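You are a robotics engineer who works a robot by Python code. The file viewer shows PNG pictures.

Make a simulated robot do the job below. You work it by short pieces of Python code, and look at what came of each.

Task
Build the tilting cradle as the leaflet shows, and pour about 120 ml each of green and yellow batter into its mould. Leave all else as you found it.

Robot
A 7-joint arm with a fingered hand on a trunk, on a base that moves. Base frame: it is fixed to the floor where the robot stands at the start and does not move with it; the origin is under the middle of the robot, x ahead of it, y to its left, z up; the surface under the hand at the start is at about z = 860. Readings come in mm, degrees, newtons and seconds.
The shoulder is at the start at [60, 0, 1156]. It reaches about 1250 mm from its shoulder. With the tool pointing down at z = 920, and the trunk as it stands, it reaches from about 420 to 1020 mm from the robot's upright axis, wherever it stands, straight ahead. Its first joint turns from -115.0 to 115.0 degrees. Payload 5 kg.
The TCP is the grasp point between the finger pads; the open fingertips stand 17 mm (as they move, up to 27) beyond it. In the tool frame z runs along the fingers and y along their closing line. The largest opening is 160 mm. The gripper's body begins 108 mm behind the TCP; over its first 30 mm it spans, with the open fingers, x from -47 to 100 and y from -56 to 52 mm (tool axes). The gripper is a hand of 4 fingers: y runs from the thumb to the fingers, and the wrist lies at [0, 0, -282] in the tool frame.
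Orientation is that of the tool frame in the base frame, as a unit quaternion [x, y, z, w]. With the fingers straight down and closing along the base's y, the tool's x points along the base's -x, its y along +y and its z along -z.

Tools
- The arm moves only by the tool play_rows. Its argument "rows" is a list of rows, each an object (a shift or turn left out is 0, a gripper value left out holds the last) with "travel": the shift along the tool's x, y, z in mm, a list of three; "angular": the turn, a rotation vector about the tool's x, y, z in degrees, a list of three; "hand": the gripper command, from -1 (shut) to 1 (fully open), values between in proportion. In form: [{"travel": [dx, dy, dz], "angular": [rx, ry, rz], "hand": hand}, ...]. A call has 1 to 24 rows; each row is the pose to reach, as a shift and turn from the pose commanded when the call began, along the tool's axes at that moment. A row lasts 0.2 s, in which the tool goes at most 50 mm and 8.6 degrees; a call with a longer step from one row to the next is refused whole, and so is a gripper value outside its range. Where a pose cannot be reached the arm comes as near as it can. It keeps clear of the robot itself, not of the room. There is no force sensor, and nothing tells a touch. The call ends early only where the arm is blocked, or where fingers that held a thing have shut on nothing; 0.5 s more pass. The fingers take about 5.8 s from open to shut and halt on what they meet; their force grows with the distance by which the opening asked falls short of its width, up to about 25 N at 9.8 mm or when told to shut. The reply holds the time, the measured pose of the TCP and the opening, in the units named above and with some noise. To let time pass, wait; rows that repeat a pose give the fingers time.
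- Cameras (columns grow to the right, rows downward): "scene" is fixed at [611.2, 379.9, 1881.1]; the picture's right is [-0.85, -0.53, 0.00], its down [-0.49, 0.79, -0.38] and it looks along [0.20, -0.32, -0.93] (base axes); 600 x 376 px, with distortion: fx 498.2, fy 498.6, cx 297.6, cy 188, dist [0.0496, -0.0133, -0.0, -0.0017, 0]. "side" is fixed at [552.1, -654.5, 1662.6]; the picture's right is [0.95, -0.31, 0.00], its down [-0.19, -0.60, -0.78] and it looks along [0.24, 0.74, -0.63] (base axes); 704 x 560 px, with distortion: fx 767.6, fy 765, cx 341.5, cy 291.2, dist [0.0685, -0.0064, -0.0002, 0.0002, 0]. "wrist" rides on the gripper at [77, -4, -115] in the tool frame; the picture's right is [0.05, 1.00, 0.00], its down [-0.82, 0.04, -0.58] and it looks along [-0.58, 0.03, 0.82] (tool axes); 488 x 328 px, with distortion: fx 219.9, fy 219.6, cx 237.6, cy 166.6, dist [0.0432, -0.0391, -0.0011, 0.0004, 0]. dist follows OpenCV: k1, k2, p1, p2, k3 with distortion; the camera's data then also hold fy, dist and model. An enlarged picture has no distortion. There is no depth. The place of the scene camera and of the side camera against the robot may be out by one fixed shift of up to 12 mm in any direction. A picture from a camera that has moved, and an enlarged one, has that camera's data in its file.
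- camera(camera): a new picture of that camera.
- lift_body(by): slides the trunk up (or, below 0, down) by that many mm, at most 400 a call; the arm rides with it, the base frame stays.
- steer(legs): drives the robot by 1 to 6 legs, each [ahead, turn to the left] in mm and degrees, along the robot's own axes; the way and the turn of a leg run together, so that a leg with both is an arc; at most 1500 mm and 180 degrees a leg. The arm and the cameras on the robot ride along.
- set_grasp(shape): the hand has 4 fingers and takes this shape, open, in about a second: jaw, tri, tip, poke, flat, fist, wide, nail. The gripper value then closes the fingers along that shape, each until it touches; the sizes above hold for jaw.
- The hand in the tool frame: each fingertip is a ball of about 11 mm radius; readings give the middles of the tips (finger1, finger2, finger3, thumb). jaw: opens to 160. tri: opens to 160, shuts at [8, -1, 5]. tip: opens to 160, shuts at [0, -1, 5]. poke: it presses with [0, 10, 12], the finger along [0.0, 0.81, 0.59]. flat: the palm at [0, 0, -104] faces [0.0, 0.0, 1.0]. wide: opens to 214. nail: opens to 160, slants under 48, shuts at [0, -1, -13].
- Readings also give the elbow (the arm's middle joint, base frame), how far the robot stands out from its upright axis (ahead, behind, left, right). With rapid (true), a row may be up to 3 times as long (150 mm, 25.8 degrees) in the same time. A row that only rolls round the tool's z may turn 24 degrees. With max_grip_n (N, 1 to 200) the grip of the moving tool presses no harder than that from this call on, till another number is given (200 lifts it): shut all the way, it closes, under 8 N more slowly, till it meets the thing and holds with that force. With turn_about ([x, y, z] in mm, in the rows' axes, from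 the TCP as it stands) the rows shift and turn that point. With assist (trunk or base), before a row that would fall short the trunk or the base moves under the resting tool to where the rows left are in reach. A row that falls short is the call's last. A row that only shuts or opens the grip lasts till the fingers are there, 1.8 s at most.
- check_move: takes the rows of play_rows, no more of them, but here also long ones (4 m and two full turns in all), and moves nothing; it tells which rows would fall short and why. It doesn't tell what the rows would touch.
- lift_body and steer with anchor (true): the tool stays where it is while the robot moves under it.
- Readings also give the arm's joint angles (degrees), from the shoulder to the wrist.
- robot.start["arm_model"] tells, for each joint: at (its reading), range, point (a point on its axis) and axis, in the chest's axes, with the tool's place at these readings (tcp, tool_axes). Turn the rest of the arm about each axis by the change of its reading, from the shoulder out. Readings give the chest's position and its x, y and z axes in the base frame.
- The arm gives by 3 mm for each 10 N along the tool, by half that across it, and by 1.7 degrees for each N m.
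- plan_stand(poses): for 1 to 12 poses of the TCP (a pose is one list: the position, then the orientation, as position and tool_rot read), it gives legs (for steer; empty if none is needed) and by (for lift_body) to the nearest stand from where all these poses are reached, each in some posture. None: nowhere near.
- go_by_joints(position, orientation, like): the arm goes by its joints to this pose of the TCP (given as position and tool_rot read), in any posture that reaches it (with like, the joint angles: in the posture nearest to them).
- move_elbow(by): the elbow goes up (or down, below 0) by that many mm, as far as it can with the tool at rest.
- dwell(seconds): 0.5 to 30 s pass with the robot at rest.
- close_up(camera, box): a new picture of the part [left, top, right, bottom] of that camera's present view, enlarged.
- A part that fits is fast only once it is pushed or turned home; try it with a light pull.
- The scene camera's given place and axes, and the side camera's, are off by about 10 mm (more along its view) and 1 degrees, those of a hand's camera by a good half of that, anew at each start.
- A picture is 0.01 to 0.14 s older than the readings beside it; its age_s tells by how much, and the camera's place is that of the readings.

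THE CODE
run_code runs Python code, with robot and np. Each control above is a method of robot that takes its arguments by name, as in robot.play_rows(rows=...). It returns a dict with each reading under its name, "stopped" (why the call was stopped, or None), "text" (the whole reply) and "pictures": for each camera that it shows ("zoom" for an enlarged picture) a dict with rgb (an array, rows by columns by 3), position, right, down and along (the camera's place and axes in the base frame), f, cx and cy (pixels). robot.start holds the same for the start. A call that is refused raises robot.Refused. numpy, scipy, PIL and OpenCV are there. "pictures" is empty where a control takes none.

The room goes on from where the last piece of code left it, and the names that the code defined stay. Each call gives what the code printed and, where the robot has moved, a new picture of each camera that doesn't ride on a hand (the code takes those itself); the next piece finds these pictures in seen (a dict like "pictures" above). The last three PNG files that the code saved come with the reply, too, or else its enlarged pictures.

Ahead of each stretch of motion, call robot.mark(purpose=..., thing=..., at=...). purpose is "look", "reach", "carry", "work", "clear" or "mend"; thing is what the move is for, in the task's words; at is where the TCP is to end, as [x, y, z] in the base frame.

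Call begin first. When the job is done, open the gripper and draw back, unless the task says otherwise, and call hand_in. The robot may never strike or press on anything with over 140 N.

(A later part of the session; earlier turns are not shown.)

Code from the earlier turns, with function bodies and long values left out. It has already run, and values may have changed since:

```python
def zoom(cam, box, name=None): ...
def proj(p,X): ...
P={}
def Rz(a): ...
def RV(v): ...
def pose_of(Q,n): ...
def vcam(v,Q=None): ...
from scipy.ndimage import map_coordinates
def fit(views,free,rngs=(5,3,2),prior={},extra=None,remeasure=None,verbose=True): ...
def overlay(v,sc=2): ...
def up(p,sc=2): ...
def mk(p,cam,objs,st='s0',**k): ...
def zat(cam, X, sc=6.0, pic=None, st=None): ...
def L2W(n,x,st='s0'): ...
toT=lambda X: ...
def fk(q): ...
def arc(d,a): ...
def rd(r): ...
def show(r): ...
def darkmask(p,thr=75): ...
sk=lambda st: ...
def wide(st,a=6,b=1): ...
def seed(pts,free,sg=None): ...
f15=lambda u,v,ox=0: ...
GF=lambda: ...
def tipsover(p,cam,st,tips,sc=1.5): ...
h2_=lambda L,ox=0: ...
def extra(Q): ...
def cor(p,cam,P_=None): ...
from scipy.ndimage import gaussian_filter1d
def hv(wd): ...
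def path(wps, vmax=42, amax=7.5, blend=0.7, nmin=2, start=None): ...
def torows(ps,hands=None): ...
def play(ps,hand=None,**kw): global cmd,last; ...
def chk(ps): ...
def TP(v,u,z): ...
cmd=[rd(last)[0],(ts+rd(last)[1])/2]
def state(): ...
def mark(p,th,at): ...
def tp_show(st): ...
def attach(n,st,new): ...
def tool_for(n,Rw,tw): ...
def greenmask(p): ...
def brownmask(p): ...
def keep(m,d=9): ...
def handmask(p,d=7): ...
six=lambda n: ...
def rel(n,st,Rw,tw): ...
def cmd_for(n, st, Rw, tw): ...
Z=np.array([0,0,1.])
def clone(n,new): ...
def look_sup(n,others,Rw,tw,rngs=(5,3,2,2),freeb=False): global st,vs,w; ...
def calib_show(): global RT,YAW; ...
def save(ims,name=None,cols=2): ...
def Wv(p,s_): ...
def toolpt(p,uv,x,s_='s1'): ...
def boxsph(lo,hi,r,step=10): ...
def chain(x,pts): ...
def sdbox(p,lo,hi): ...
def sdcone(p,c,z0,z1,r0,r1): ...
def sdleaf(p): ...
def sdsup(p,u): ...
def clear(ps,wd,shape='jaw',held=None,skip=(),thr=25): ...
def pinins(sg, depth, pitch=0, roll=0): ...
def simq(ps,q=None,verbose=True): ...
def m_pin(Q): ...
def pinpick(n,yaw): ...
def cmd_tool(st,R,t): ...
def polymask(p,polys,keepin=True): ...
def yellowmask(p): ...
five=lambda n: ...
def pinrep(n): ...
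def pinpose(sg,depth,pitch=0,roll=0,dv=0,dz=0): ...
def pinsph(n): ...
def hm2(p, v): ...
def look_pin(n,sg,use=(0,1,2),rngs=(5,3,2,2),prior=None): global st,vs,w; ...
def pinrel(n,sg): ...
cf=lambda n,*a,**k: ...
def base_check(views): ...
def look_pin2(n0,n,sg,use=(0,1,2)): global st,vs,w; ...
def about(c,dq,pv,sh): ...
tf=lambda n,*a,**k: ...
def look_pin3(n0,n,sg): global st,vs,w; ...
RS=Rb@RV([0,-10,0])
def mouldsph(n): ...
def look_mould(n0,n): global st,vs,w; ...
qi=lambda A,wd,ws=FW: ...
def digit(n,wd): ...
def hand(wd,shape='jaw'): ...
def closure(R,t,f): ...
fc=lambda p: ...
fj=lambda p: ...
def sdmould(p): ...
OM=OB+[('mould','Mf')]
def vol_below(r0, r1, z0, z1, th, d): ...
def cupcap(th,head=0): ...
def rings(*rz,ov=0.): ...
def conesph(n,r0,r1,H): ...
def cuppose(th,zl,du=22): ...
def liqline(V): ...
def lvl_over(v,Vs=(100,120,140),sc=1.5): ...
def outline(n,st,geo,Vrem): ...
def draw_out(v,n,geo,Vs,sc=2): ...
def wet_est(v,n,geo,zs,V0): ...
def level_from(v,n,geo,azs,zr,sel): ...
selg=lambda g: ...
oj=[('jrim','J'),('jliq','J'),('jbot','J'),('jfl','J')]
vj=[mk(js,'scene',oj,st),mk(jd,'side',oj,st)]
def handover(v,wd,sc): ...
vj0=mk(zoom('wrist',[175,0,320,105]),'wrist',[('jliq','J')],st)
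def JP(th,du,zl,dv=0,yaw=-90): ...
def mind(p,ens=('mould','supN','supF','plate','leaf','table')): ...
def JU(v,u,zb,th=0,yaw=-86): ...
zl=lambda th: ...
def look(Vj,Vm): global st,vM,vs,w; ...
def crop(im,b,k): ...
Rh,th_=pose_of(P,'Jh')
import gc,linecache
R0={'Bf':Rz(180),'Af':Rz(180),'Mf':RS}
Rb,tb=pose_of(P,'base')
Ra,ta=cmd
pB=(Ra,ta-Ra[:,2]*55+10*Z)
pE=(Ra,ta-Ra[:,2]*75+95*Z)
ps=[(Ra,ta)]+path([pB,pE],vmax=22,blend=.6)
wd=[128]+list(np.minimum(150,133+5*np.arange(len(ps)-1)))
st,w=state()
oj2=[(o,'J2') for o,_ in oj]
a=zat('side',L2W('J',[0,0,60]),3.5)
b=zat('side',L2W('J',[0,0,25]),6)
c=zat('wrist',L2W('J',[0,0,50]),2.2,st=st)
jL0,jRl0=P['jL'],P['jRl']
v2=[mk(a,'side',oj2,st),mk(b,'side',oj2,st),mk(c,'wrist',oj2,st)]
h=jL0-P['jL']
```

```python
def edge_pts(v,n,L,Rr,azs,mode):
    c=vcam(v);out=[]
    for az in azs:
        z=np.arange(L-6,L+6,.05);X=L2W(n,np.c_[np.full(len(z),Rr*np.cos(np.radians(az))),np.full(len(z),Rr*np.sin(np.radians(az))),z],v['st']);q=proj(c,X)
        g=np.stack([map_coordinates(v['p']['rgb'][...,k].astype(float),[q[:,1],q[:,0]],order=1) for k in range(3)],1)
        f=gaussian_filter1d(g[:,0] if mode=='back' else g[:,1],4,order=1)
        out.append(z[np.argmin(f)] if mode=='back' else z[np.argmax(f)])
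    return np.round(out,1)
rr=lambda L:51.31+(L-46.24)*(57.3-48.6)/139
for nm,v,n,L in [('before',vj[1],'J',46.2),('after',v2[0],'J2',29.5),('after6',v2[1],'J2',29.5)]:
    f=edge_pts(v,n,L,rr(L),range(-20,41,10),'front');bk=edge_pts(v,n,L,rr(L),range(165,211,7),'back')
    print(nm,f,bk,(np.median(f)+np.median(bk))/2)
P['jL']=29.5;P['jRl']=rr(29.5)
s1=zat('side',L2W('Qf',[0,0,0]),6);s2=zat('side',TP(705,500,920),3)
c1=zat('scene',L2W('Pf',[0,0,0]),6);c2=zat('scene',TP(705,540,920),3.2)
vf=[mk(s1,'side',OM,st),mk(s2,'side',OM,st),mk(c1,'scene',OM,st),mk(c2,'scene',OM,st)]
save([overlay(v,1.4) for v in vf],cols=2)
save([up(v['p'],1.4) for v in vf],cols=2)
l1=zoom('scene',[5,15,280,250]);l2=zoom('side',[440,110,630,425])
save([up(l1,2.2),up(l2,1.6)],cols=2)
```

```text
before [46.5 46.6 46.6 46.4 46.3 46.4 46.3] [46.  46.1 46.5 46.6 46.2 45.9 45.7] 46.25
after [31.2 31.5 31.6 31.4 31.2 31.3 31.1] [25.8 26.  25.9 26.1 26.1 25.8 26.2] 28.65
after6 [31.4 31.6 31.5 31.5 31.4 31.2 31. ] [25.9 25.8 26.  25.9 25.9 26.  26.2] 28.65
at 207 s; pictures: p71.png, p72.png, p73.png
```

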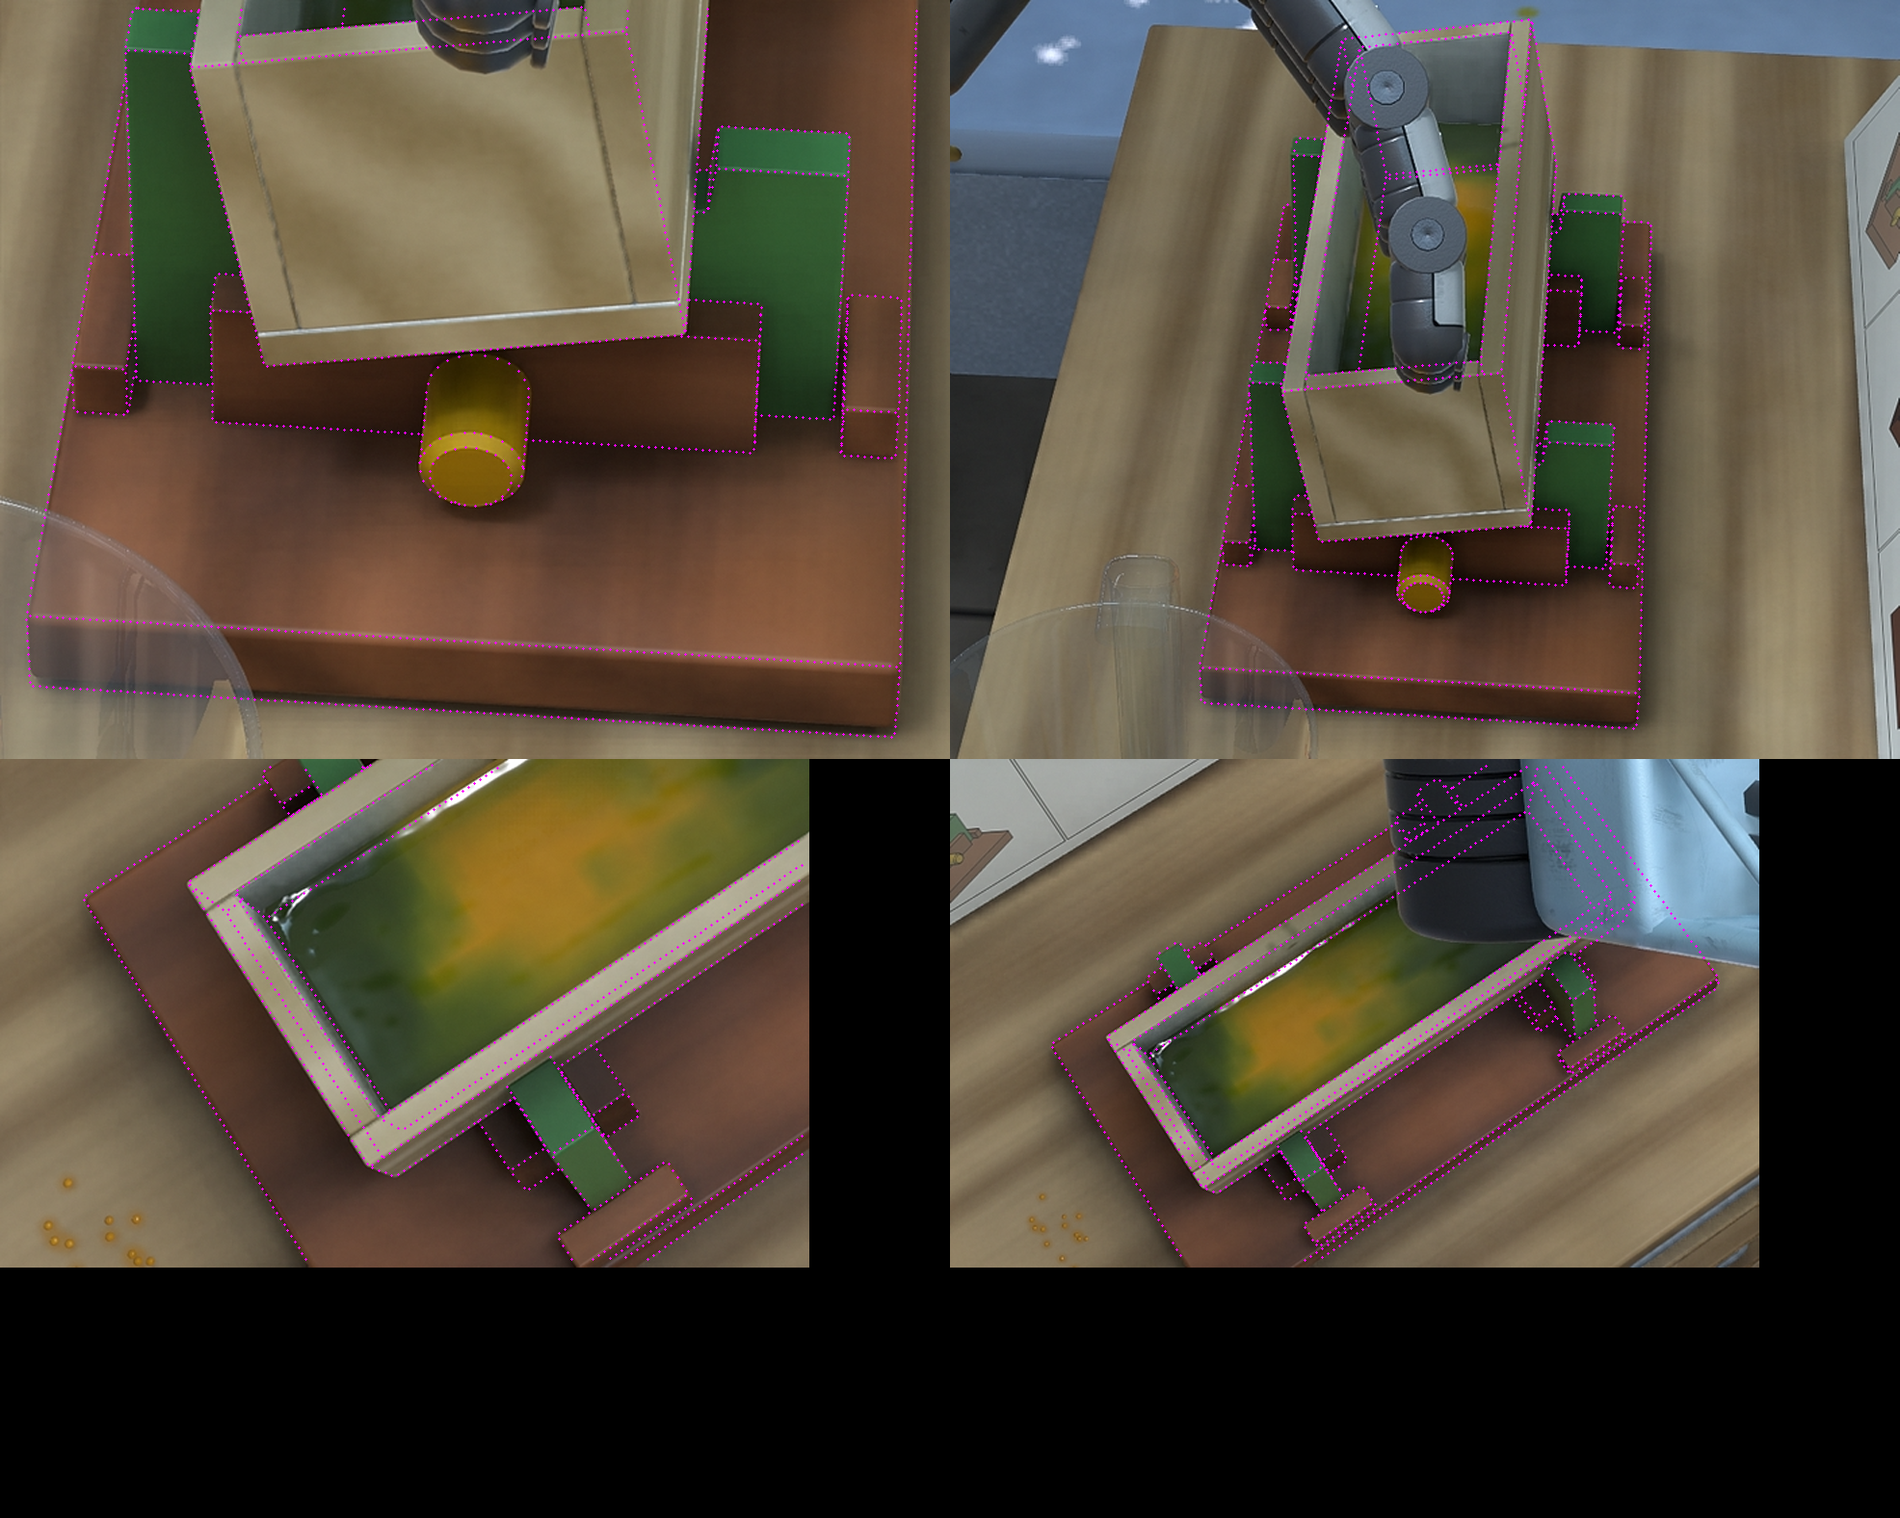

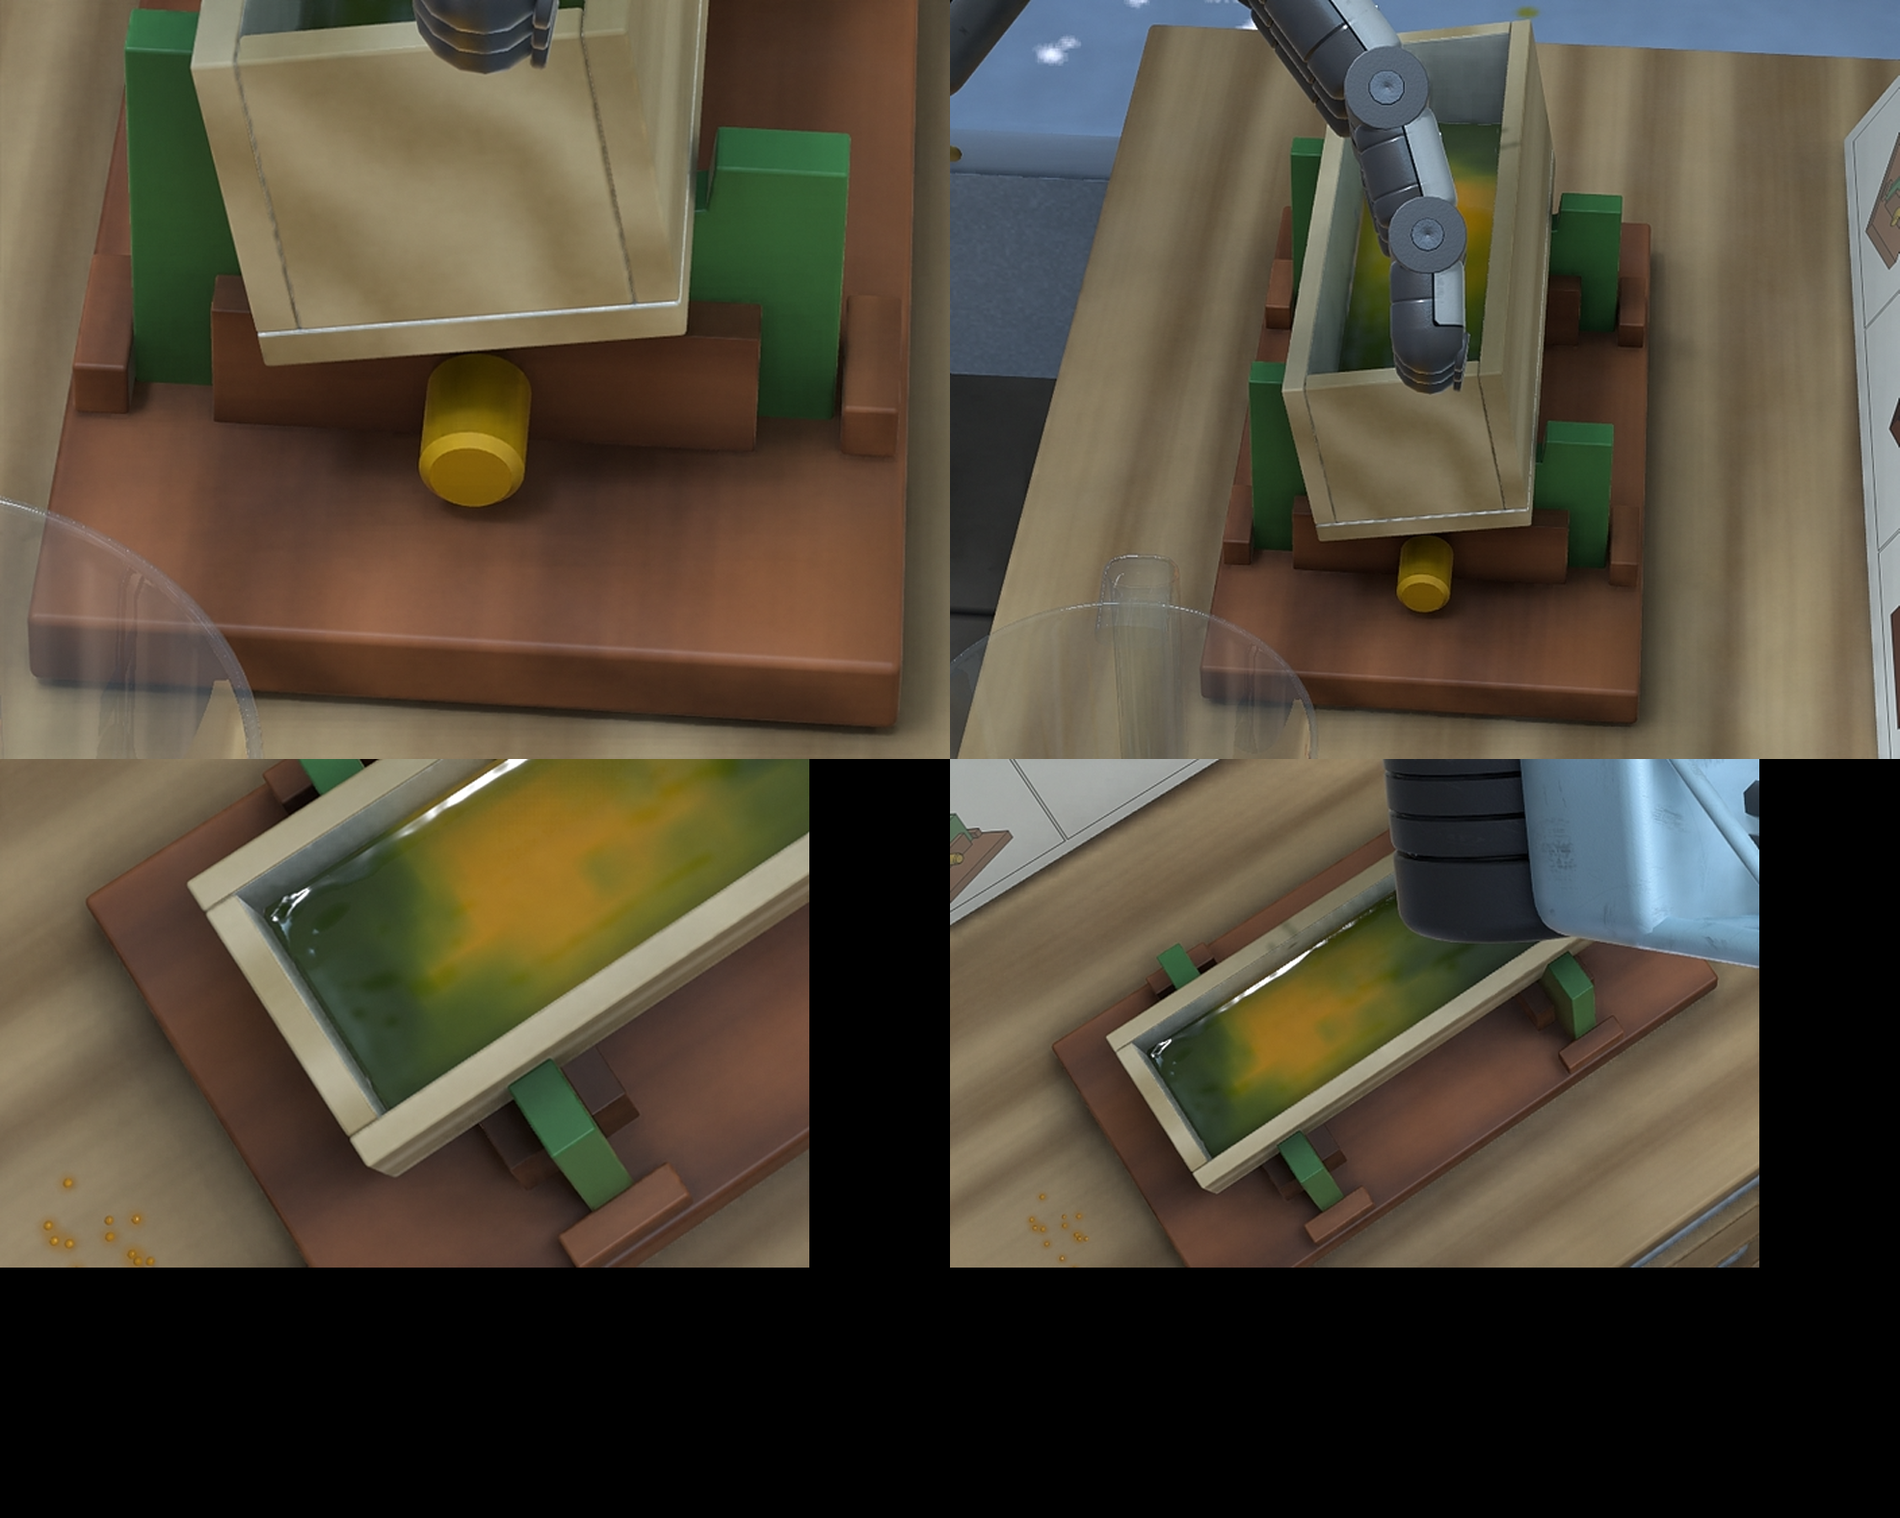

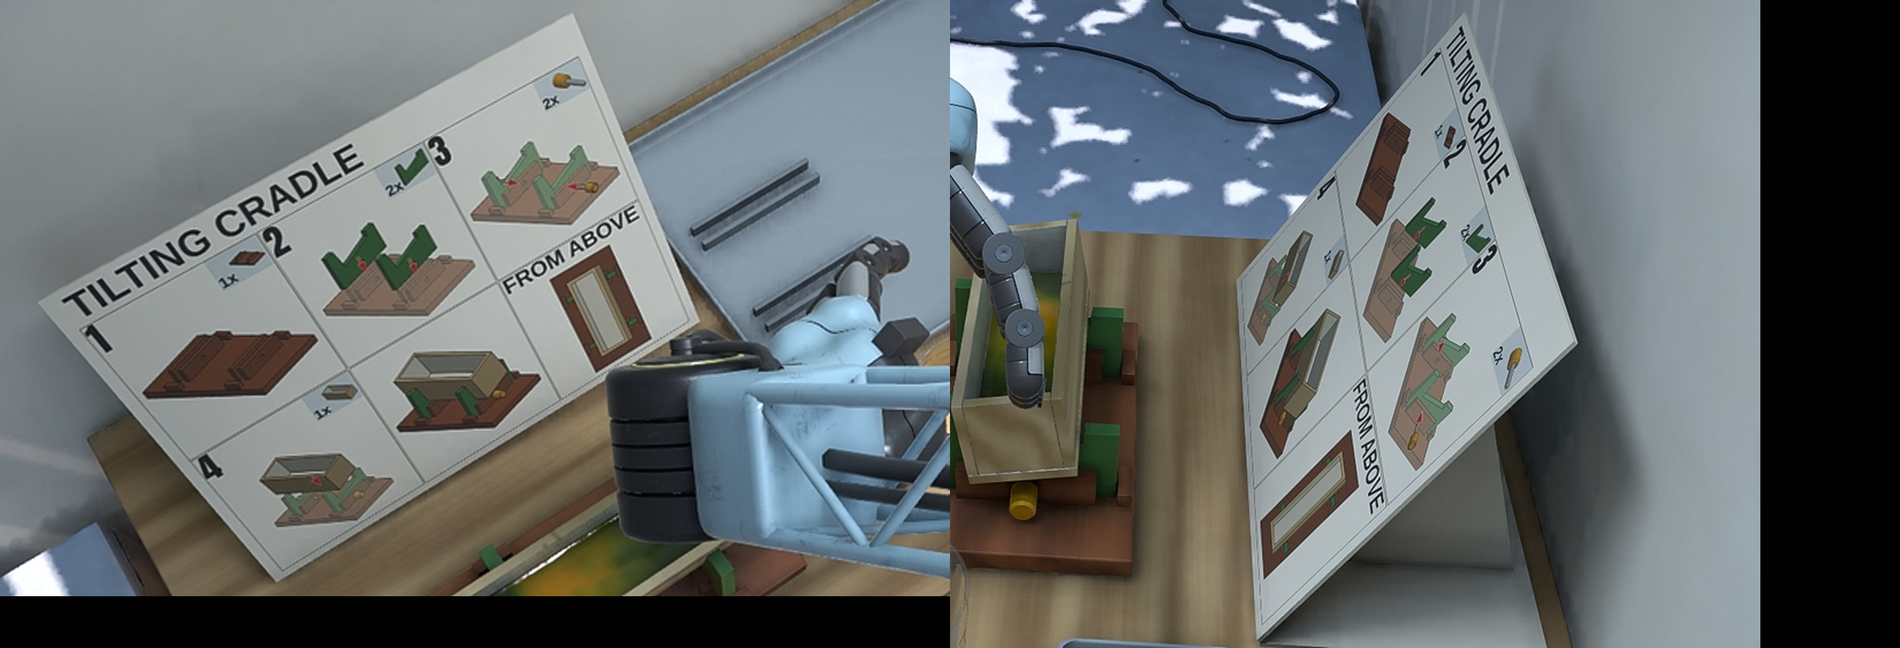

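```python
clear([tuple(cmd)],150,thr=140)
a=robot.camera(camera='side')['pictures']['side'];b=robot.camera(camera='scene')['pictures']['scene']
save([up(robot.start['pictures']['scene'],1.55),up(b,1.55),up(robot.start['pictures']['side'],1.32),up(a,1.32)],cols=2)
fit([vf[0]],['Qf.x','Qf.y'],rngs=(4,2));pinrel('Qf',-1)
d=zoom('scene',[90,230,270,343]);e=zoom('scene',[420,70,570,164])
save([up(d,1.55),up(e,1.55)],cols=2)
```

```text
1 clearance [('f1-jug', 91.7, 0), ('thumb-jug', 102.6, 0), ('f2-jug', 104.8, 0), ('f1-handle', 112.6, 0), ('f3-jug', 121.9, 0), ('thumb-handle', 126.2, 0), ('f2-handle', 130.6, 0), ('f1-mould', 134.9, 0)]
views [(891, 0.58)]
Qf.x=-0.82(0.12); Qf.y=-87.64(0.17)
tip: side -1.28 depth 38.89 height 15.49 | head: side -0.82 gap 0.98 height 14.10
at 207 s; pictures: p74.png, p75.png
```

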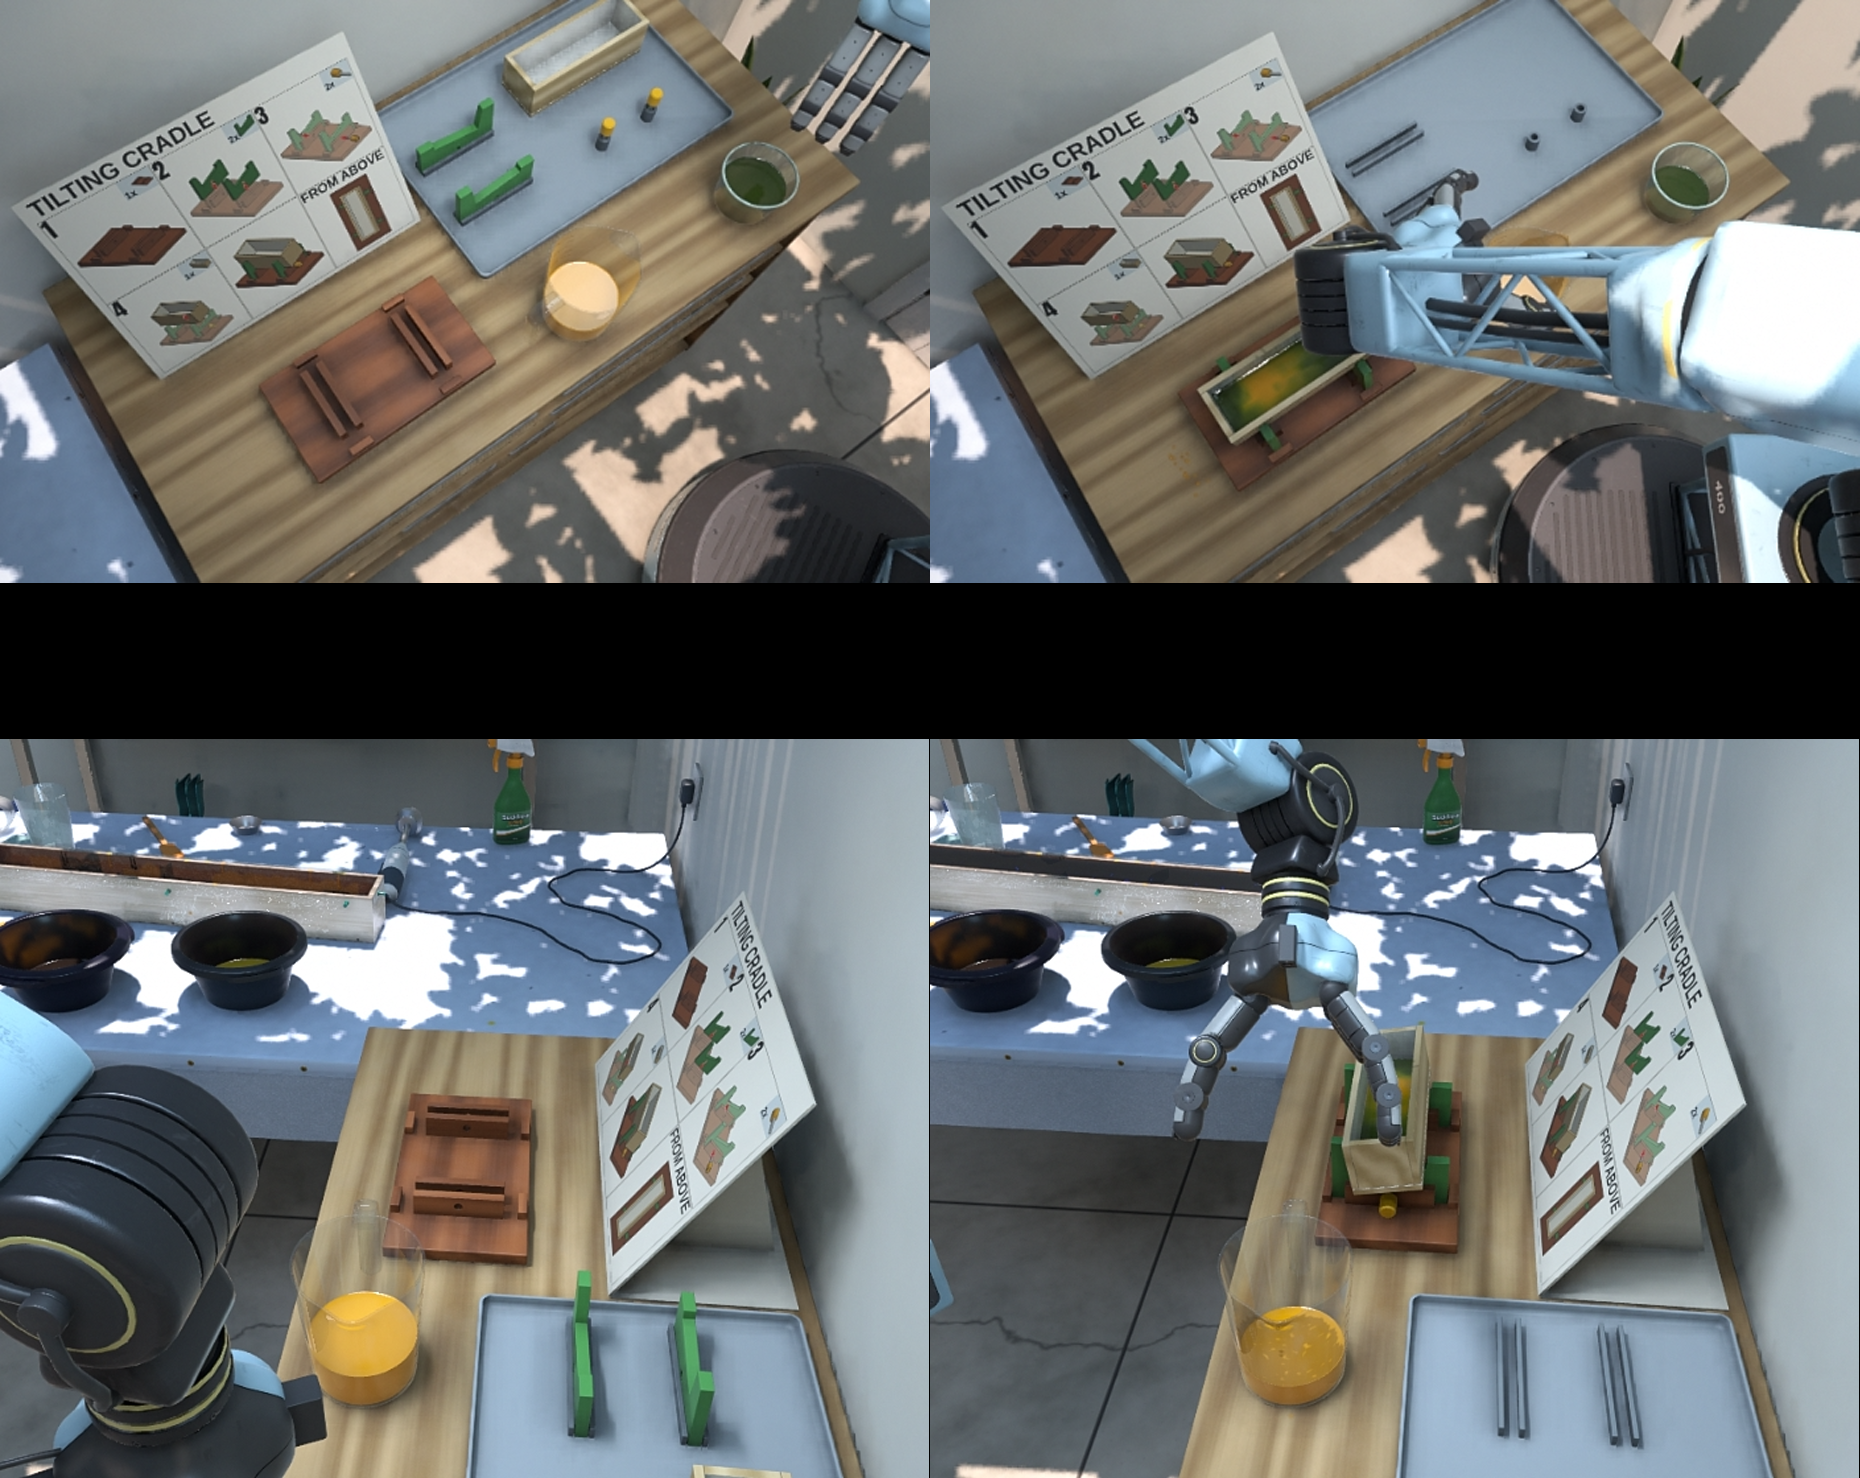

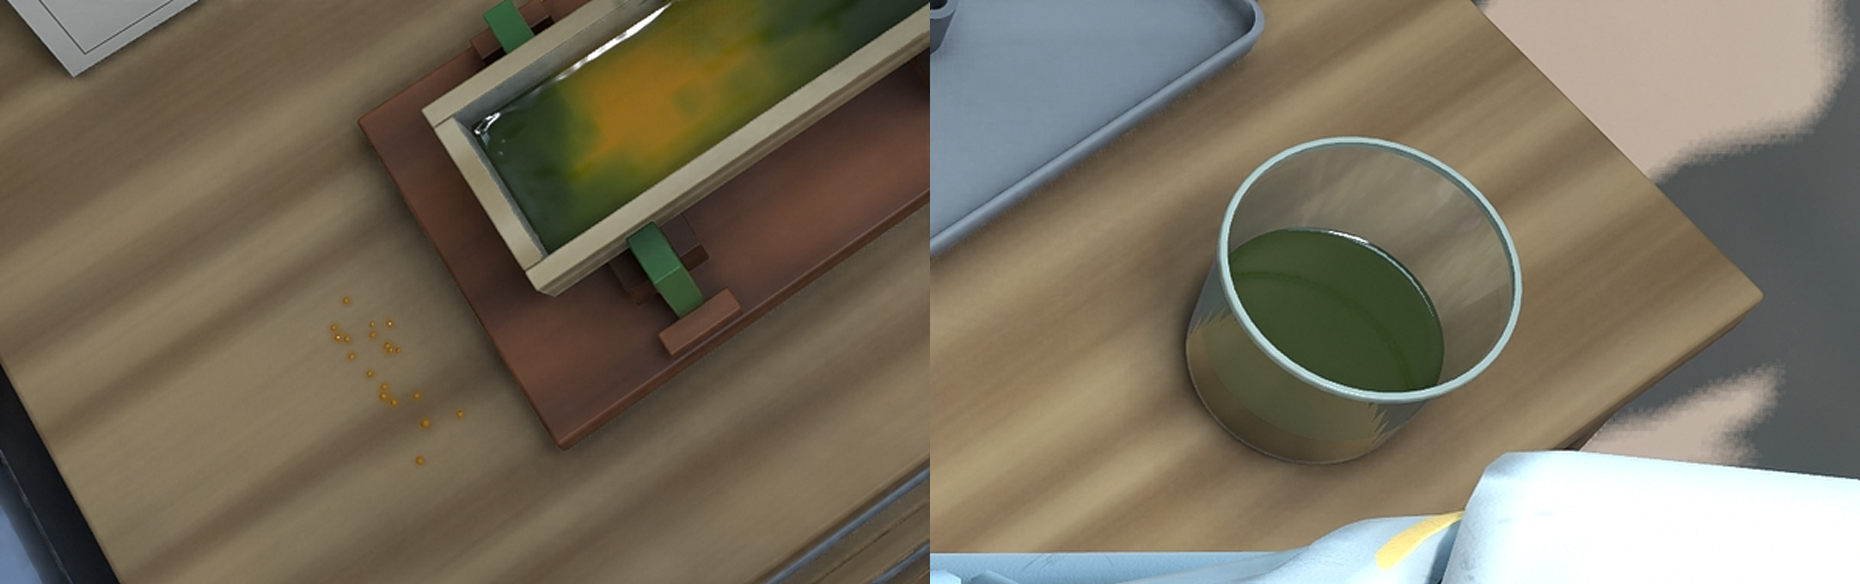

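Request:
hand_in()

```text
Handed in.
```

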